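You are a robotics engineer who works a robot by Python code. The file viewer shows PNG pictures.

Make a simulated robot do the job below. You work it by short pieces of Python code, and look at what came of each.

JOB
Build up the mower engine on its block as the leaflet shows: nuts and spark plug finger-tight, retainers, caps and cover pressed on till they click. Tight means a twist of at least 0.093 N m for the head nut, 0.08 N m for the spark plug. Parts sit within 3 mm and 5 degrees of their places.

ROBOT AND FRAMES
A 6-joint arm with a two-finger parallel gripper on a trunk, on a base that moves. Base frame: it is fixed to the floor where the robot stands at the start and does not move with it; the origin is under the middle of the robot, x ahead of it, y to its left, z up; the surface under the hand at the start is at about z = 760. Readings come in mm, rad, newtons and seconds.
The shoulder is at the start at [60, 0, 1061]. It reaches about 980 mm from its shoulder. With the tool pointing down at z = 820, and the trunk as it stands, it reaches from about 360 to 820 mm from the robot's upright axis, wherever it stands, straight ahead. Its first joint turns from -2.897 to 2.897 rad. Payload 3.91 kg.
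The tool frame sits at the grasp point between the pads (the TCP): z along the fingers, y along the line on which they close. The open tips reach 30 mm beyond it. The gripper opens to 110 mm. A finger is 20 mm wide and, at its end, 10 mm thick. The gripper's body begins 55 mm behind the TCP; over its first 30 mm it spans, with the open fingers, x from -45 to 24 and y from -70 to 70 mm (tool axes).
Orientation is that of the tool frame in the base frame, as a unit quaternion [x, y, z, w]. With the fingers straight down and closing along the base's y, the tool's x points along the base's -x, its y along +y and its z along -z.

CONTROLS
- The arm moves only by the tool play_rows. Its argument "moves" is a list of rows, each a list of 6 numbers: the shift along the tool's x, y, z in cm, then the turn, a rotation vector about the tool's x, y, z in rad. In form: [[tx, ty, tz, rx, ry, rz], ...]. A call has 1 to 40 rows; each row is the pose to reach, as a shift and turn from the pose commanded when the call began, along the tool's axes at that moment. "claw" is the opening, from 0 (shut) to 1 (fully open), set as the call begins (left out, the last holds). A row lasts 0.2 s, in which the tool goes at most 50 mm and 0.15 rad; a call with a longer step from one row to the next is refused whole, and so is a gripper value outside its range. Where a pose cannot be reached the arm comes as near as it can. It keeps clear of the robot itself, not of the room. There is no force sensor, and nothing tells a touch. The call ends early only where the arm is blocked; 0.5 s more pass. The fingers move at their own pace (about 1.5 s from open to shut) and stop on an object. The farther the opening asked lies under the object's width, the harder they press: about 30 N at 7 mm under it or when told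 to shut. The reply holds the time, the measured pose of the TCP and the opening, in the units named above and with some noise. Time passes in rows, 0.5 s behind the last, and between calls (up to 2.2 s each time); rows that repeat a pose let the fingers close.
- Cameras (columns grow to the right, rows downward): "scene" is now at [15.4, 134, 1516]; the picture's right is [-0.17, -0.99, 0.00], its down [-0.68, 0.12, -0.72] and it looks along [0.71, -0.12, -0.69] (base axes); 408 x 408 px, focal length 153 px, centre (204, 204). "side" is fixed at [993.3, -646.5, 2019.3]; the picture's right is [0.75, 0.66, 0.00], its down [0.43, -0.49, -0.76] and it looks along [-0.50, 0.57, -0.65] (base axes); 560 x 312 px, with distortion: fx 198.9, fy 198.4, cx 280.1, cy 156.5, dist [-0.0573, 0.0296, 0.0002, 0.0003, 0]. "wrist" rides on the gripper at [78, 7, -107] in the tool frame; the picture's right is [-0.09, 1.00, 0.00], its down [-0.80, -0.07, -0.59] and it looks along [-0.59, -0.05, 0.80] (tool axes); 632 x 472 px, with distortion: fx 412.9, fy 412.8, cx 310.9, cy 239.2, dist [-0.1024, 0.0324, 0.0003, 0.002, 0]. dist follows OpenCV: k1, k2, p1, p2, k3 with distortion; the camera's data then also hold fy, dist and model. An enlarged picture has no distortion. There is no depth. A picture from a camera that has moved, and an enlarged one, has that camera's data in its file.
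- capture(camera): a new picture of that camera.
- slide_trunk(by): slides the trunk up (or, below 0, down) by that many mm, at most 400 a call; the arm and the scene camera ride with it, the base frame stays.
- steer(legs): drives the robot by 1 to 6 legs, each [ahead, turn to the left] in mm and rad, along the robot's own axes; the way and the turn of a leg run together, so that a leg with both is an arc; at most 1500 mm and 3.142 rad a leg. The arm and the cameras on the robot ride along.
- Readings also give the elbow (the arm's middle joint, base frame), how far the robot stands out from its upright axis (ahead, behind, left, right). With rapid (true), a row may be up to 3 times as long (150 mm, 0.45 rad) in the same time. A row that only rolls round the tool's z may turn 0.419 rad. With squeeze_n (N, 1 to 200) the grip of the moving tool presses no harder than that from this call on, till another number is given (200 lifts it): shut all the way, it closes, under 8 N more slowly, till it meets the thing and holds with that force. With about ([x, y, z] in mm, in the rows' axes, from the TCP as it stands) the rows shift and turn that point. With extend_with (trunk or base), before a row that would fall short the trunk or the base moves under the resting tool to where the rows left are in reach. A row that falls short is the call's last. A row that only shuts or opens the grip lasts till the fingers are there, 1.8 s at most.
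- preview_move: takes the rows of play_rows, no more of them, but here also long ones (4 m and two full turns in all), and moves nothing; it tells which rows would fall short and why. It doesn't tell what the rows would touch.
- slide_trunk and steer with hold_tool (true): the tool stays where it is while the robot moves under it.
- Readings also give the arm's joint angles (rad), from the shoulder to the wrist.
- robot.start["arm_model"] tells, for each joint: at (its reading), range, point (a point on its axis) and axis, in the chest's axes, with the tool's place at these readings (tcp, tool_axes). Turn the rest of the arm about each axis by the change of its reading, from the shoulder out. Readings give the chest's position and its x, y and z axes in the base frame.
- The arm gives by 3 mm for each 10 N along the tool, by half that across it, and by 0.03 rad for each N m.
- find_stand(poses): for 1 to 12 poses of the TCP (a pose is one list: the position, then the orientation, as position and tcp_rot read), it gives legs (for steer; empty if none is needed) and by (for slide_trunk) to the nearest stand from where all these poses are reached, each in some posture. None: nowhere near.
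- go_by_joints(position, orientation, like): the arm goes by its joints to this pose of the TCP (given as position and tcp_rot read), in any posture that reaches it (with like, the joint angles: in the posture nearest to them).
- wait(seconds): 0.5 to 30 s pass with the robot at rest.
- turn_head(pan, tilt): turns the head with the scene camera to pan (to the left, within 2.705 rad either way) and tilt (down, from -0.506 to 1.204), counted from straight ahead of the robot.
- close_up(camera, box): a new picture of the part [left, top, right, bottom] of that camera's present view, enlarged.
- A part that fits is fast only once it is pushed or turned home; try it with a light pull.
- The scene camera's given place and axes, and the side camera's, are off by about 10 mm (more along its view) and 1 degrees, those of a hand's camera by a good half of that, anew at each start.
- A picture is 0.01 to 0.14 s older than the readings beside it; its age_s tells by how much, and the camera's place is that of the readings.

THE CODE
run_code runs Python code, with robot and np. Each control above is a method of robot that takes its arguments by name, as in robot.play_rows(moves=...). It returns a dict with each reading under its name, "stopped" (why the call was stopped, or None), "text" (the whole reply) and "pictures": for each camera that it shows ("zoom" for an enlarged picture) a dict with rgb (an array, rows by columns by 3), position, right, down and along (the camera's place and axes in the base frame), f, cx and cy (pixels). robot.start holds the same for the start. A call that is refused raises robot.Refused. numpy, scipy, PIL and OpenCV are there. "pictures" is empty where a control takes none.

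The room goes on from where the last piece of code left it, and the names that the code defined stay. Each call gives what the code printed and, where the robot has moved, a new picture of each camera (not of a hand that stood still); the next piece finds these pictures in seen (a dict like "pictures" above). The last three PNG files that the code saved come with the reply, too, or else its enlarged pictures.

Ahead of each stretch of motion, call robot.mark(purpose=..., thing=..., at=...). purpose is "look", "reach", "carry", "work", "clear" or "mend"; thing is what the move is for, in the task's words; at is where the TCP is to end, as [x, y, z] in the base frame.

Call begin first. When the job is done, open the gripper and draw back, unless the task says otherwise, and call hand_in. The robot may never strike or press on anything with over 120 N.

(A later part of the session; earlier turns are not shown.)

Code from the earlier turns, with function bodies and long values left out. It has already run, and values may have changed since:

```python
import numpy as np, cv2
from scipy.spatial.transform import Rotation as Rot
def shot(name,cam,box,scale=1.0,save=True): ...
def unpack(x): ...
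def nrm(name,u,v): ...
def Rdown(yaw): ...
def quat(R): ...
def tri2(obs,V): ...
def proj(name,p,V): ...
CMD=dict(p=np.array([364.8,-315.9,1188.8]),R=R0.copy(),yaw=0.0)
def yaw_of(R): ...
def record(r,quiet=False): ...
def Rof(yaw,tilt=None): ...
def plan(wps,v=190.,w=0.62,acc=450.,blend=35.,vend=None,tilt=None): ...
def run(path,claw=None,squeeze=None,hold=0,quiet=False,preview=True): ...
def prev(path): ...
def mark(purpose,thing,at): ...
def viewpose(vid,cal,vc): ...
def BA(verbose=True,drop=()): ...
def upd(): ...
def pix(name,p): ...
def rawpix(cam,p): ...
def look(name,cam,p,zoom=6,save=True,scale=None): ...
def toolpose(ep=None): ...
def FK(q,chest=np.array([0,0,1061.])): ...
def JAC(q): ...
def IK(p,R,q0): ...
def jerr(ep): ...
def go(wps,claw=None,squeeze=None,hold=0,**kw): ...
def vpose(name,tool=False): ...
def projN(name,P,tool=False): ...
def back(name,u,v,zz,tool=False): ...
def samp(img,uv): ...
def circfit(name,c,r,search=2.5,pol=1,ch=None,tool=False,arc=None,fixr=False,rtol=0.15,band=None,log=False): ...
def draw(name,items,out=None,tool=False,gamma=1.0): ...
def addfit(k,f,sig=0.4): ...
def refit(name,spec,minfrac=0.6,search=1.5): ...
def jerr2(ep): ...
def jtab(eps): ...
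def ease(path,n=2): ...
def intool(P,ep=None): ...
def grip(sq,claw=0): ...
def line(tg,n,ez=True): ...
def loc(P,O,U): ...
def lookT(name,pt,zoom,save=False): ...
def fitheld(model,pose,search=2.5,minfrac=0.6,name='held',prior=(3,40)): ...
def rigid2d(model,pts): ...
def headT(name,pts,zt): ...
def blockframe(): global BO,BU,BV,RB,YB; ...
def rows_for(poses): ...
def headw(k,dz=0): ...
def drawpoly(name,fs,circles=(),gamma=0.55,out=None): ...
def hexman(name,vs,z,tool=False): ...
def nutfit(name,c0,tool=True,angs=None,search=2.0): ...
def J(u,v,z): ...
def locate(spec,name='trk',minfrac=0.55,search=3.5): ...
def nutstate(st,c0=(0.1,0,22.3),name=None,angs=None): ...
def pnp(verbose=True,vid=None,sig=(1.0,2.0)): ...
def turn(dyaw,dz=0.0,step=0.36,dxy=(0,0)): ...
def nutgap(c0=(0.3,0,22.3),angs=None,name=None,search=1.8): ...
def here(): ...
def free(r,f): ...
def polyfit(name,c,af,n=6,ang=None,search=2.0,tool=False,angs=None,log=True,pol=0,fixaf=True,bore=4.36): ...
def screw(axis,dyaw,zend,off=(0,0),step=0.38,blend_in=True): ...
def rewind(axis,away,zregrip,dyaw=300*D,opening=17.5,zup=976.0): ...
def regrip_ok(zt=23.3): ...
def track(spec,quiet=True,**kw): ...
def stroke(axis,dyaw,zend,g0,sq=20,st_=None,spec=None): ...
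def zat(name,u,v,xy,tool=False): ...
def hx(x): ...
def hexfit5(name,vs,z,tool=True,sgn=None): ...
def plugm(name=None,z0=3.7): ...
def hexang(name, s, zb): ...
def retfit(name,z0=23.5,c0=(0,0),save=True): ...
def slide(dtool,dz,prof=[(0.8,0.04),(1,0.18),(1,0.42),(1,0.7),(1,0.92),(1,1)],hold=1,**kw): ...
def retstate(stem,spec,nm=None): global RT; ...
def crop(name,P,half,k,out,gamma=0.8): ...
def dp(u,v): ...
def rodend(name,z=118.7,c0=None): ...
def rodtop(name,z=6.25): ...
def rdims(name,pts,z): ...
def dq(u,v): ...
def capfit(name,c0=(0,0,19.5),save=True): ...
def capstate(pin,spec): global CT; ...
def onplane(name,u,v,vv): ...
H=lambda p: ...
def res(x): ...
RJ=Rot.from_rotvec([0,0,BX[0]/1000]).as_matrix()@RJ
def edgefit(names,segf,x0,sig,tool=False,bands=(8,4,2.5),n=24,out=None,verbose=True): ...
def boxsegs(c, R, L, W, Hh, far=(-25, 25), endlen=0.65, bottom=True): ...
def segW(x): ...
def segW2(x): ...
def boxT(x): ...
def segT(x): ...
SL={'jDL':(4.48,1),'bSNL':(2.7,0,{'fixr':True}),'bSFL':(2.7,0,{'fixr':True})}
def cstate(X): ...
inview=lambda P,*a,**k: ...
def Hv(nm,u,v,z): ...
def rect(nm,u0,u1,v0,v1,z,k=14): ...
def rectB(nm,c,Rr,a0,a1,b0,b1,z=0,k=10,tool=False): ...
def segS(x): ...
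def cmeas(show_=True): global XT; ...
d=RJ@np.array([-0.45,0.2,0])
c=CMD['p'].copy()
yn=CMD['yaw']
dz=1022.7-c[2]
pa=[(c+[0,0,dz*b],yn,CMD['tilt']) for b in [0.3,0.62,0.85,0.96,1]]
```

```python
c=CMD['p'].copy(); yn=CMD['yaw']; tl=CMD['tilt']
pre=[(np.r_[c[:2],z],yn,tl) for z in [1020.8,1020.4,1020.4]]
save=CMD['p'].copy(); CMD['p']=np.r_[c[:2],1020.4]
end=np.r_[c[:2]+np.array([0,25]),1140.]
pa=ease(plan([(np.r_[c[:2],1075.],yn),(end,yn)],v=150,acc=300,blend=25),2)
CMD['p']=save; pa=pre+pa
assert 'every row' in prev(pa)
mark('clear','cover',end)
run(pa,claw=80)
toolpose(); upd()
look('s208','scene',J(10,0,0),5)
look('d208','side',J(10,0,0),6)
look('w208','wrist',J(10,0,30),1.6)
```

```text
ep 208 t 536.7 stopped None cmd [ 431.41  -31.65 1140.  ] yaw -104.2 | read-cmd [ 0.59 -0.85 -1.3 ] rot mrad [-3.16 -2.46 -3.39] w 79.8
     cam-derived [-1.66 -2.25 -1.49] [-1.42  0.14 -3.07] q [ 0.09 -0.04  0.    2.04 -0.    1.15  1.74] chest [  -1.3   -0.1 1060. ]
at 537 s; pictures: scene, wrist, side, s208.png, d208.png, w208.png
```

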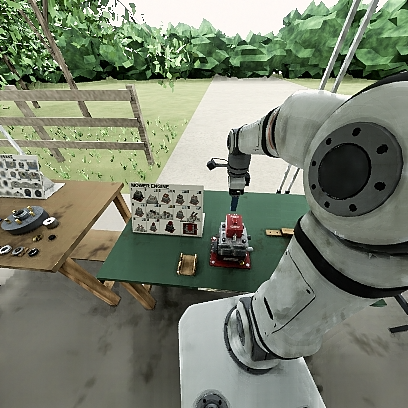

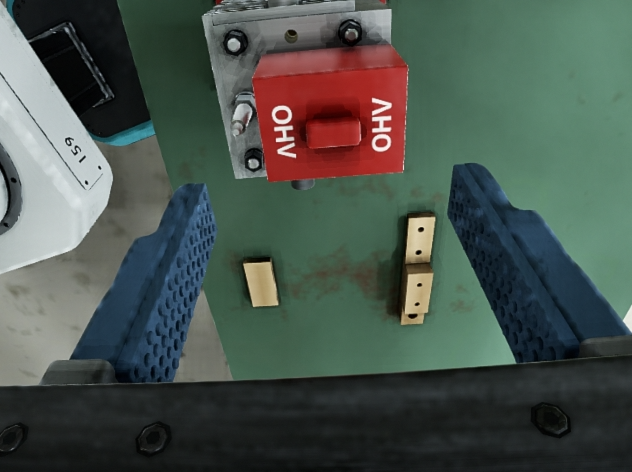

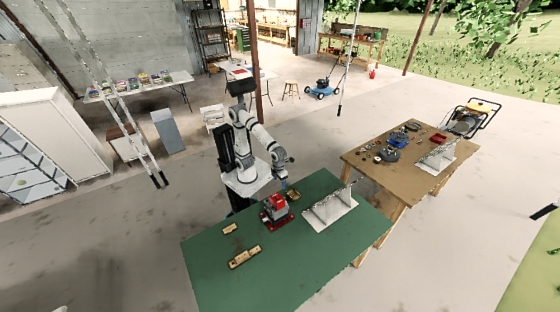

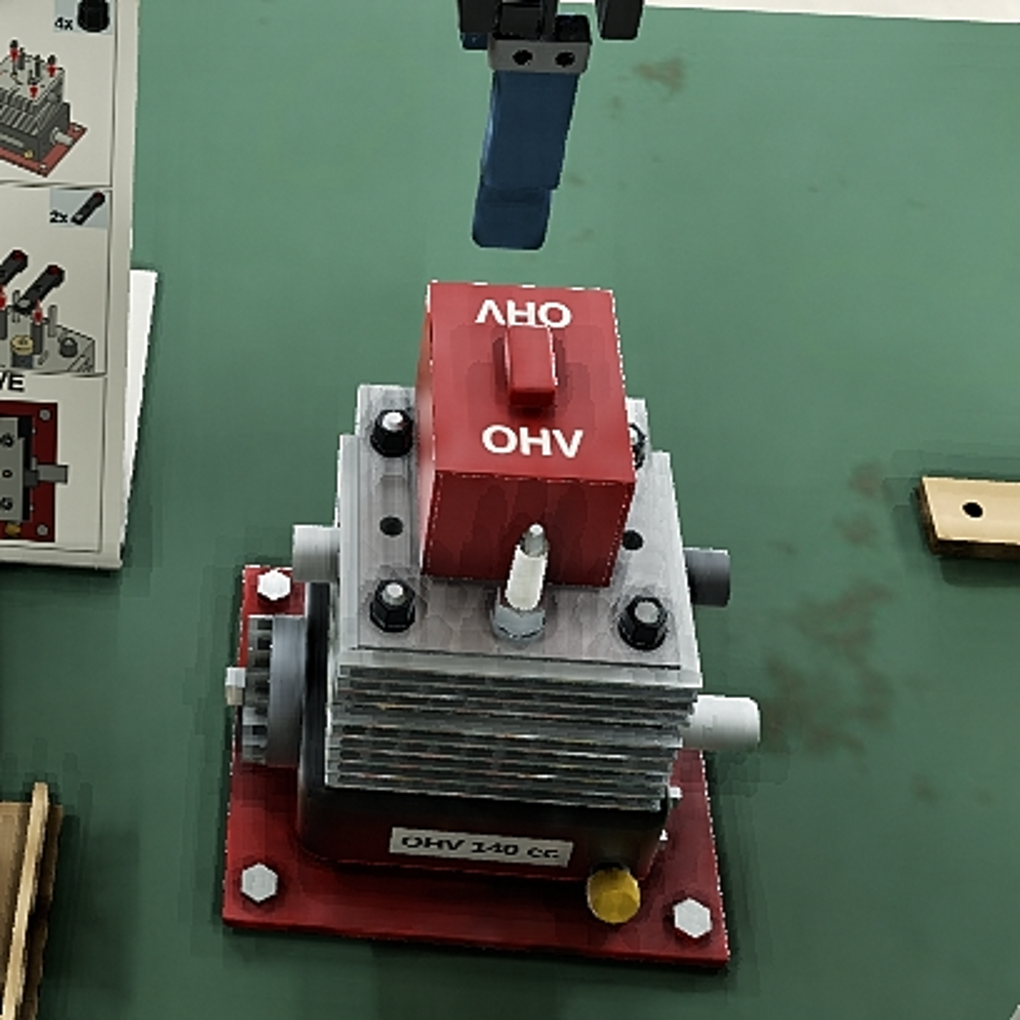

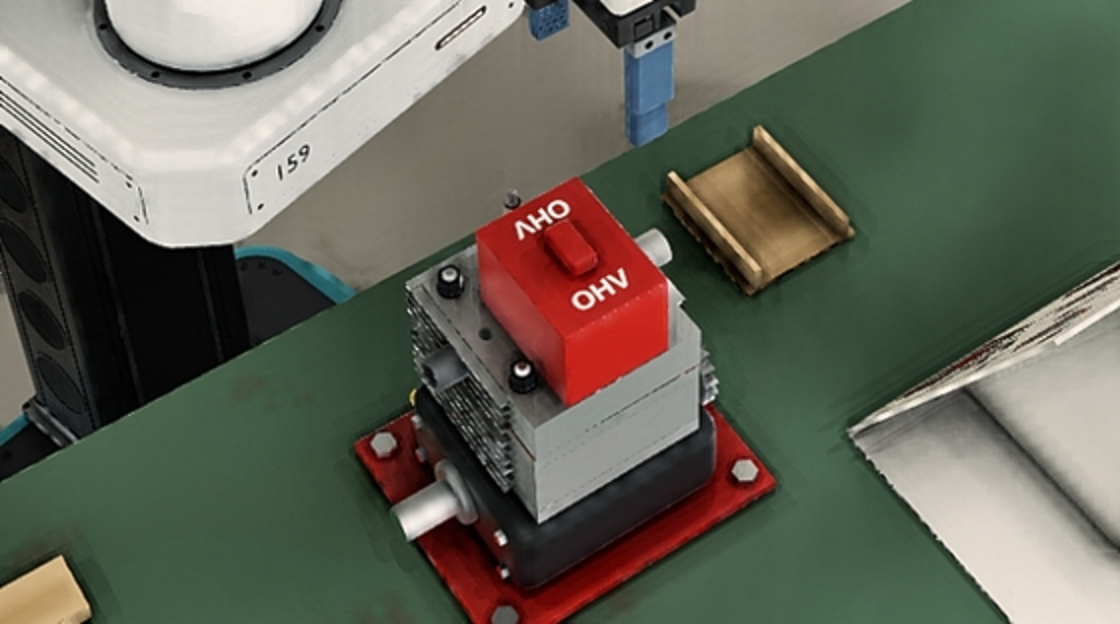

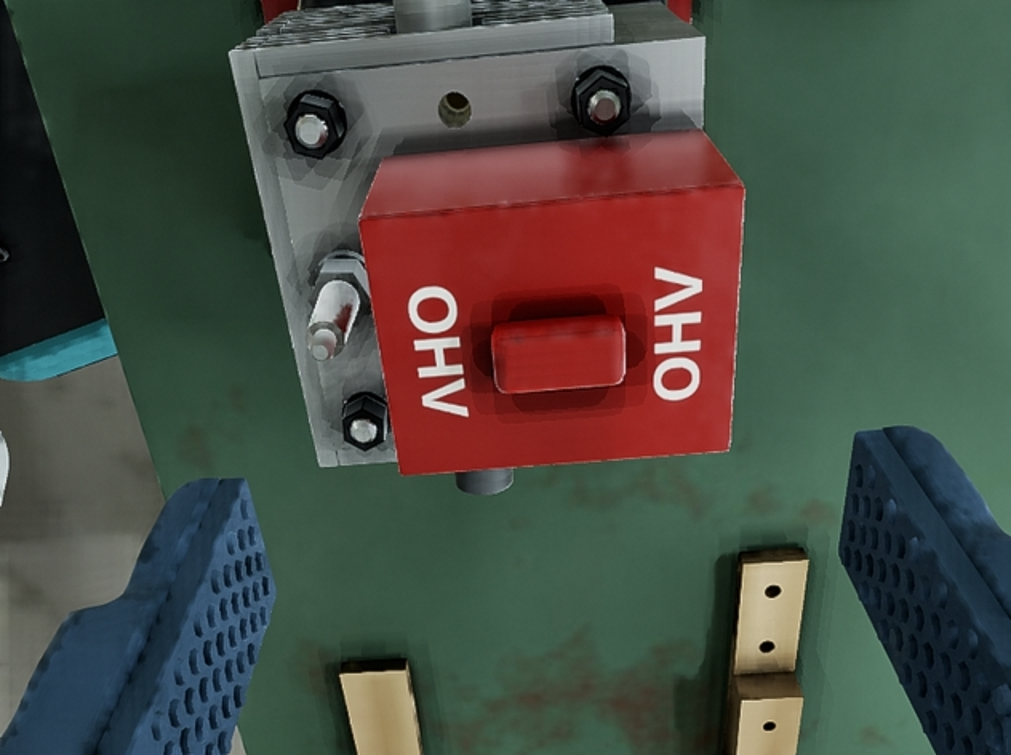

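```python
track(dict(SL,bSNR=(2.7,0,{'fixr':True})),quiet=False,minfrac=0.45,search=3.0,name=None); pnp()
def segH(x):
    Rr=RJ@Rot.from_rotvec(np.array(x[3:6])/1000).as_matrix()
    return boxsegs(J(*x[:3]),Rr,89.18,67.72,61.5,far=(-40,40),endlen=0.95)[:6]
xf=edgefit(['w208'],segH,[23,0,61.5,0,0,0],[2,2,2,10,10,20]); print('cover top centre u,v,z / tilt mrad',xf)
shot('s208l','scene',[128,180,212,264],2.5)
shot('d208t','side',[170,160,400,288],2)
```

```text
jDL d [-0.88 -0.31] r 4.43 frac 0.68 rms 0.051 g 47 
   bSNL d [-0.76 -0.34] r 2.70 frac 0.78 rms 0.030 g 58 
   bSFL d [-0.94 -0.21] r 2.70 frac 0.93 rms 0.042 g 54 
   bSNR d [-0.5  -0.13] r 2.70 frac 0.72 rms 0.027 g 77 
pnp {'jDL': 0.4, 'bSNL': 0.3, 'bSFL': 0.1, 'bSNR': 0.7}
   true-cmd [-0.89 -1.83 -0.63] rot [-1.48 -0.46 -4.18]
8/0:23 -0.3±0.6 8/1:24 0.1±0.4 8/2:24 0.1±0.3 8/3:22 0.1±0.6 8/4:24 0.2±0.3 8/5:24 0.1±0.2
cover top centre u,v,z / tilt mrad [23.04 -0.07 61.68 -3.87  2.77  1.29]
at 537 s; pictures: s208l.png, d208t.png
```

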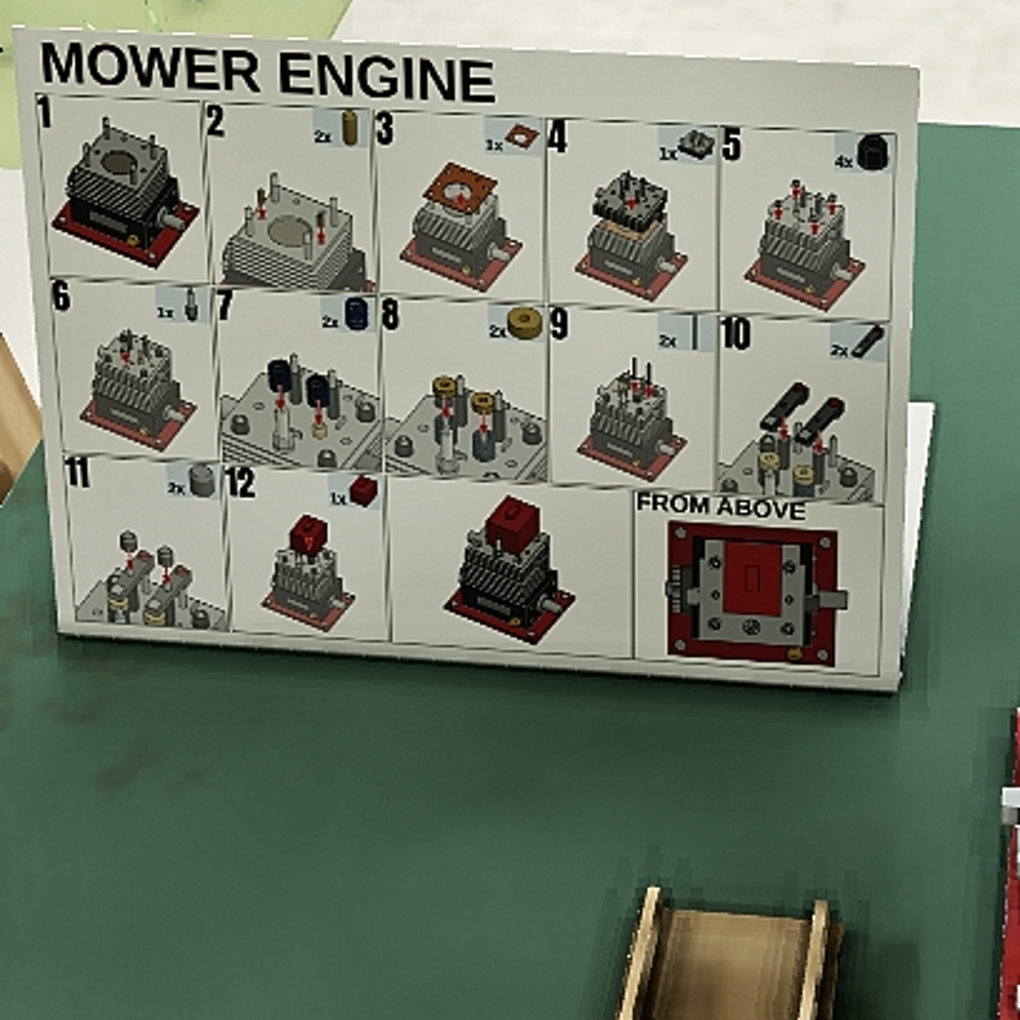

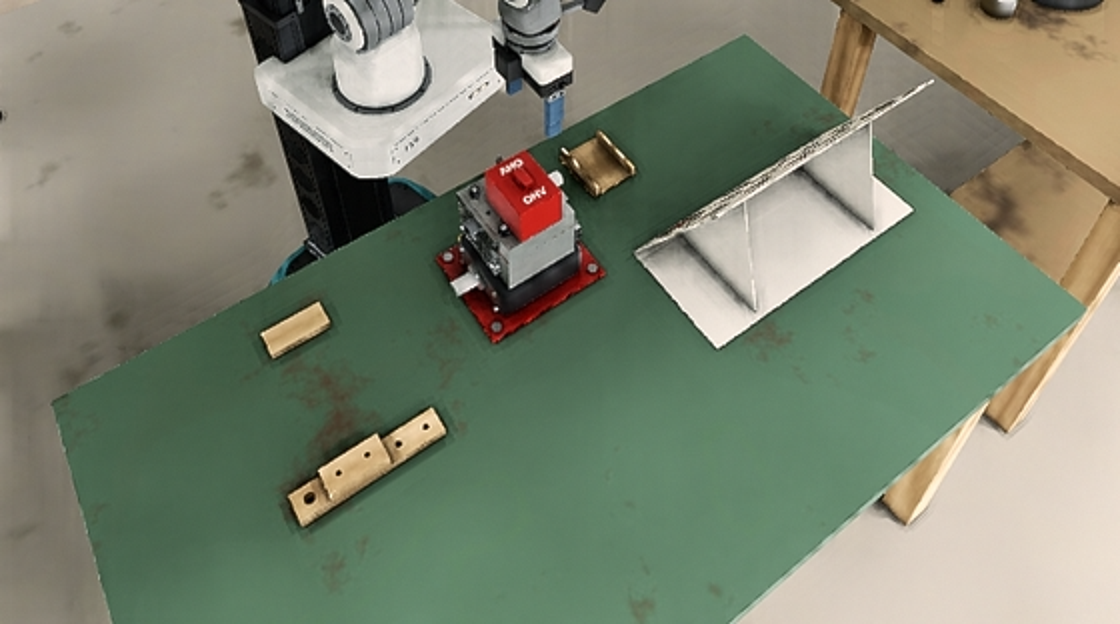

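Request:
hand_in()

```text
Handed in.
```

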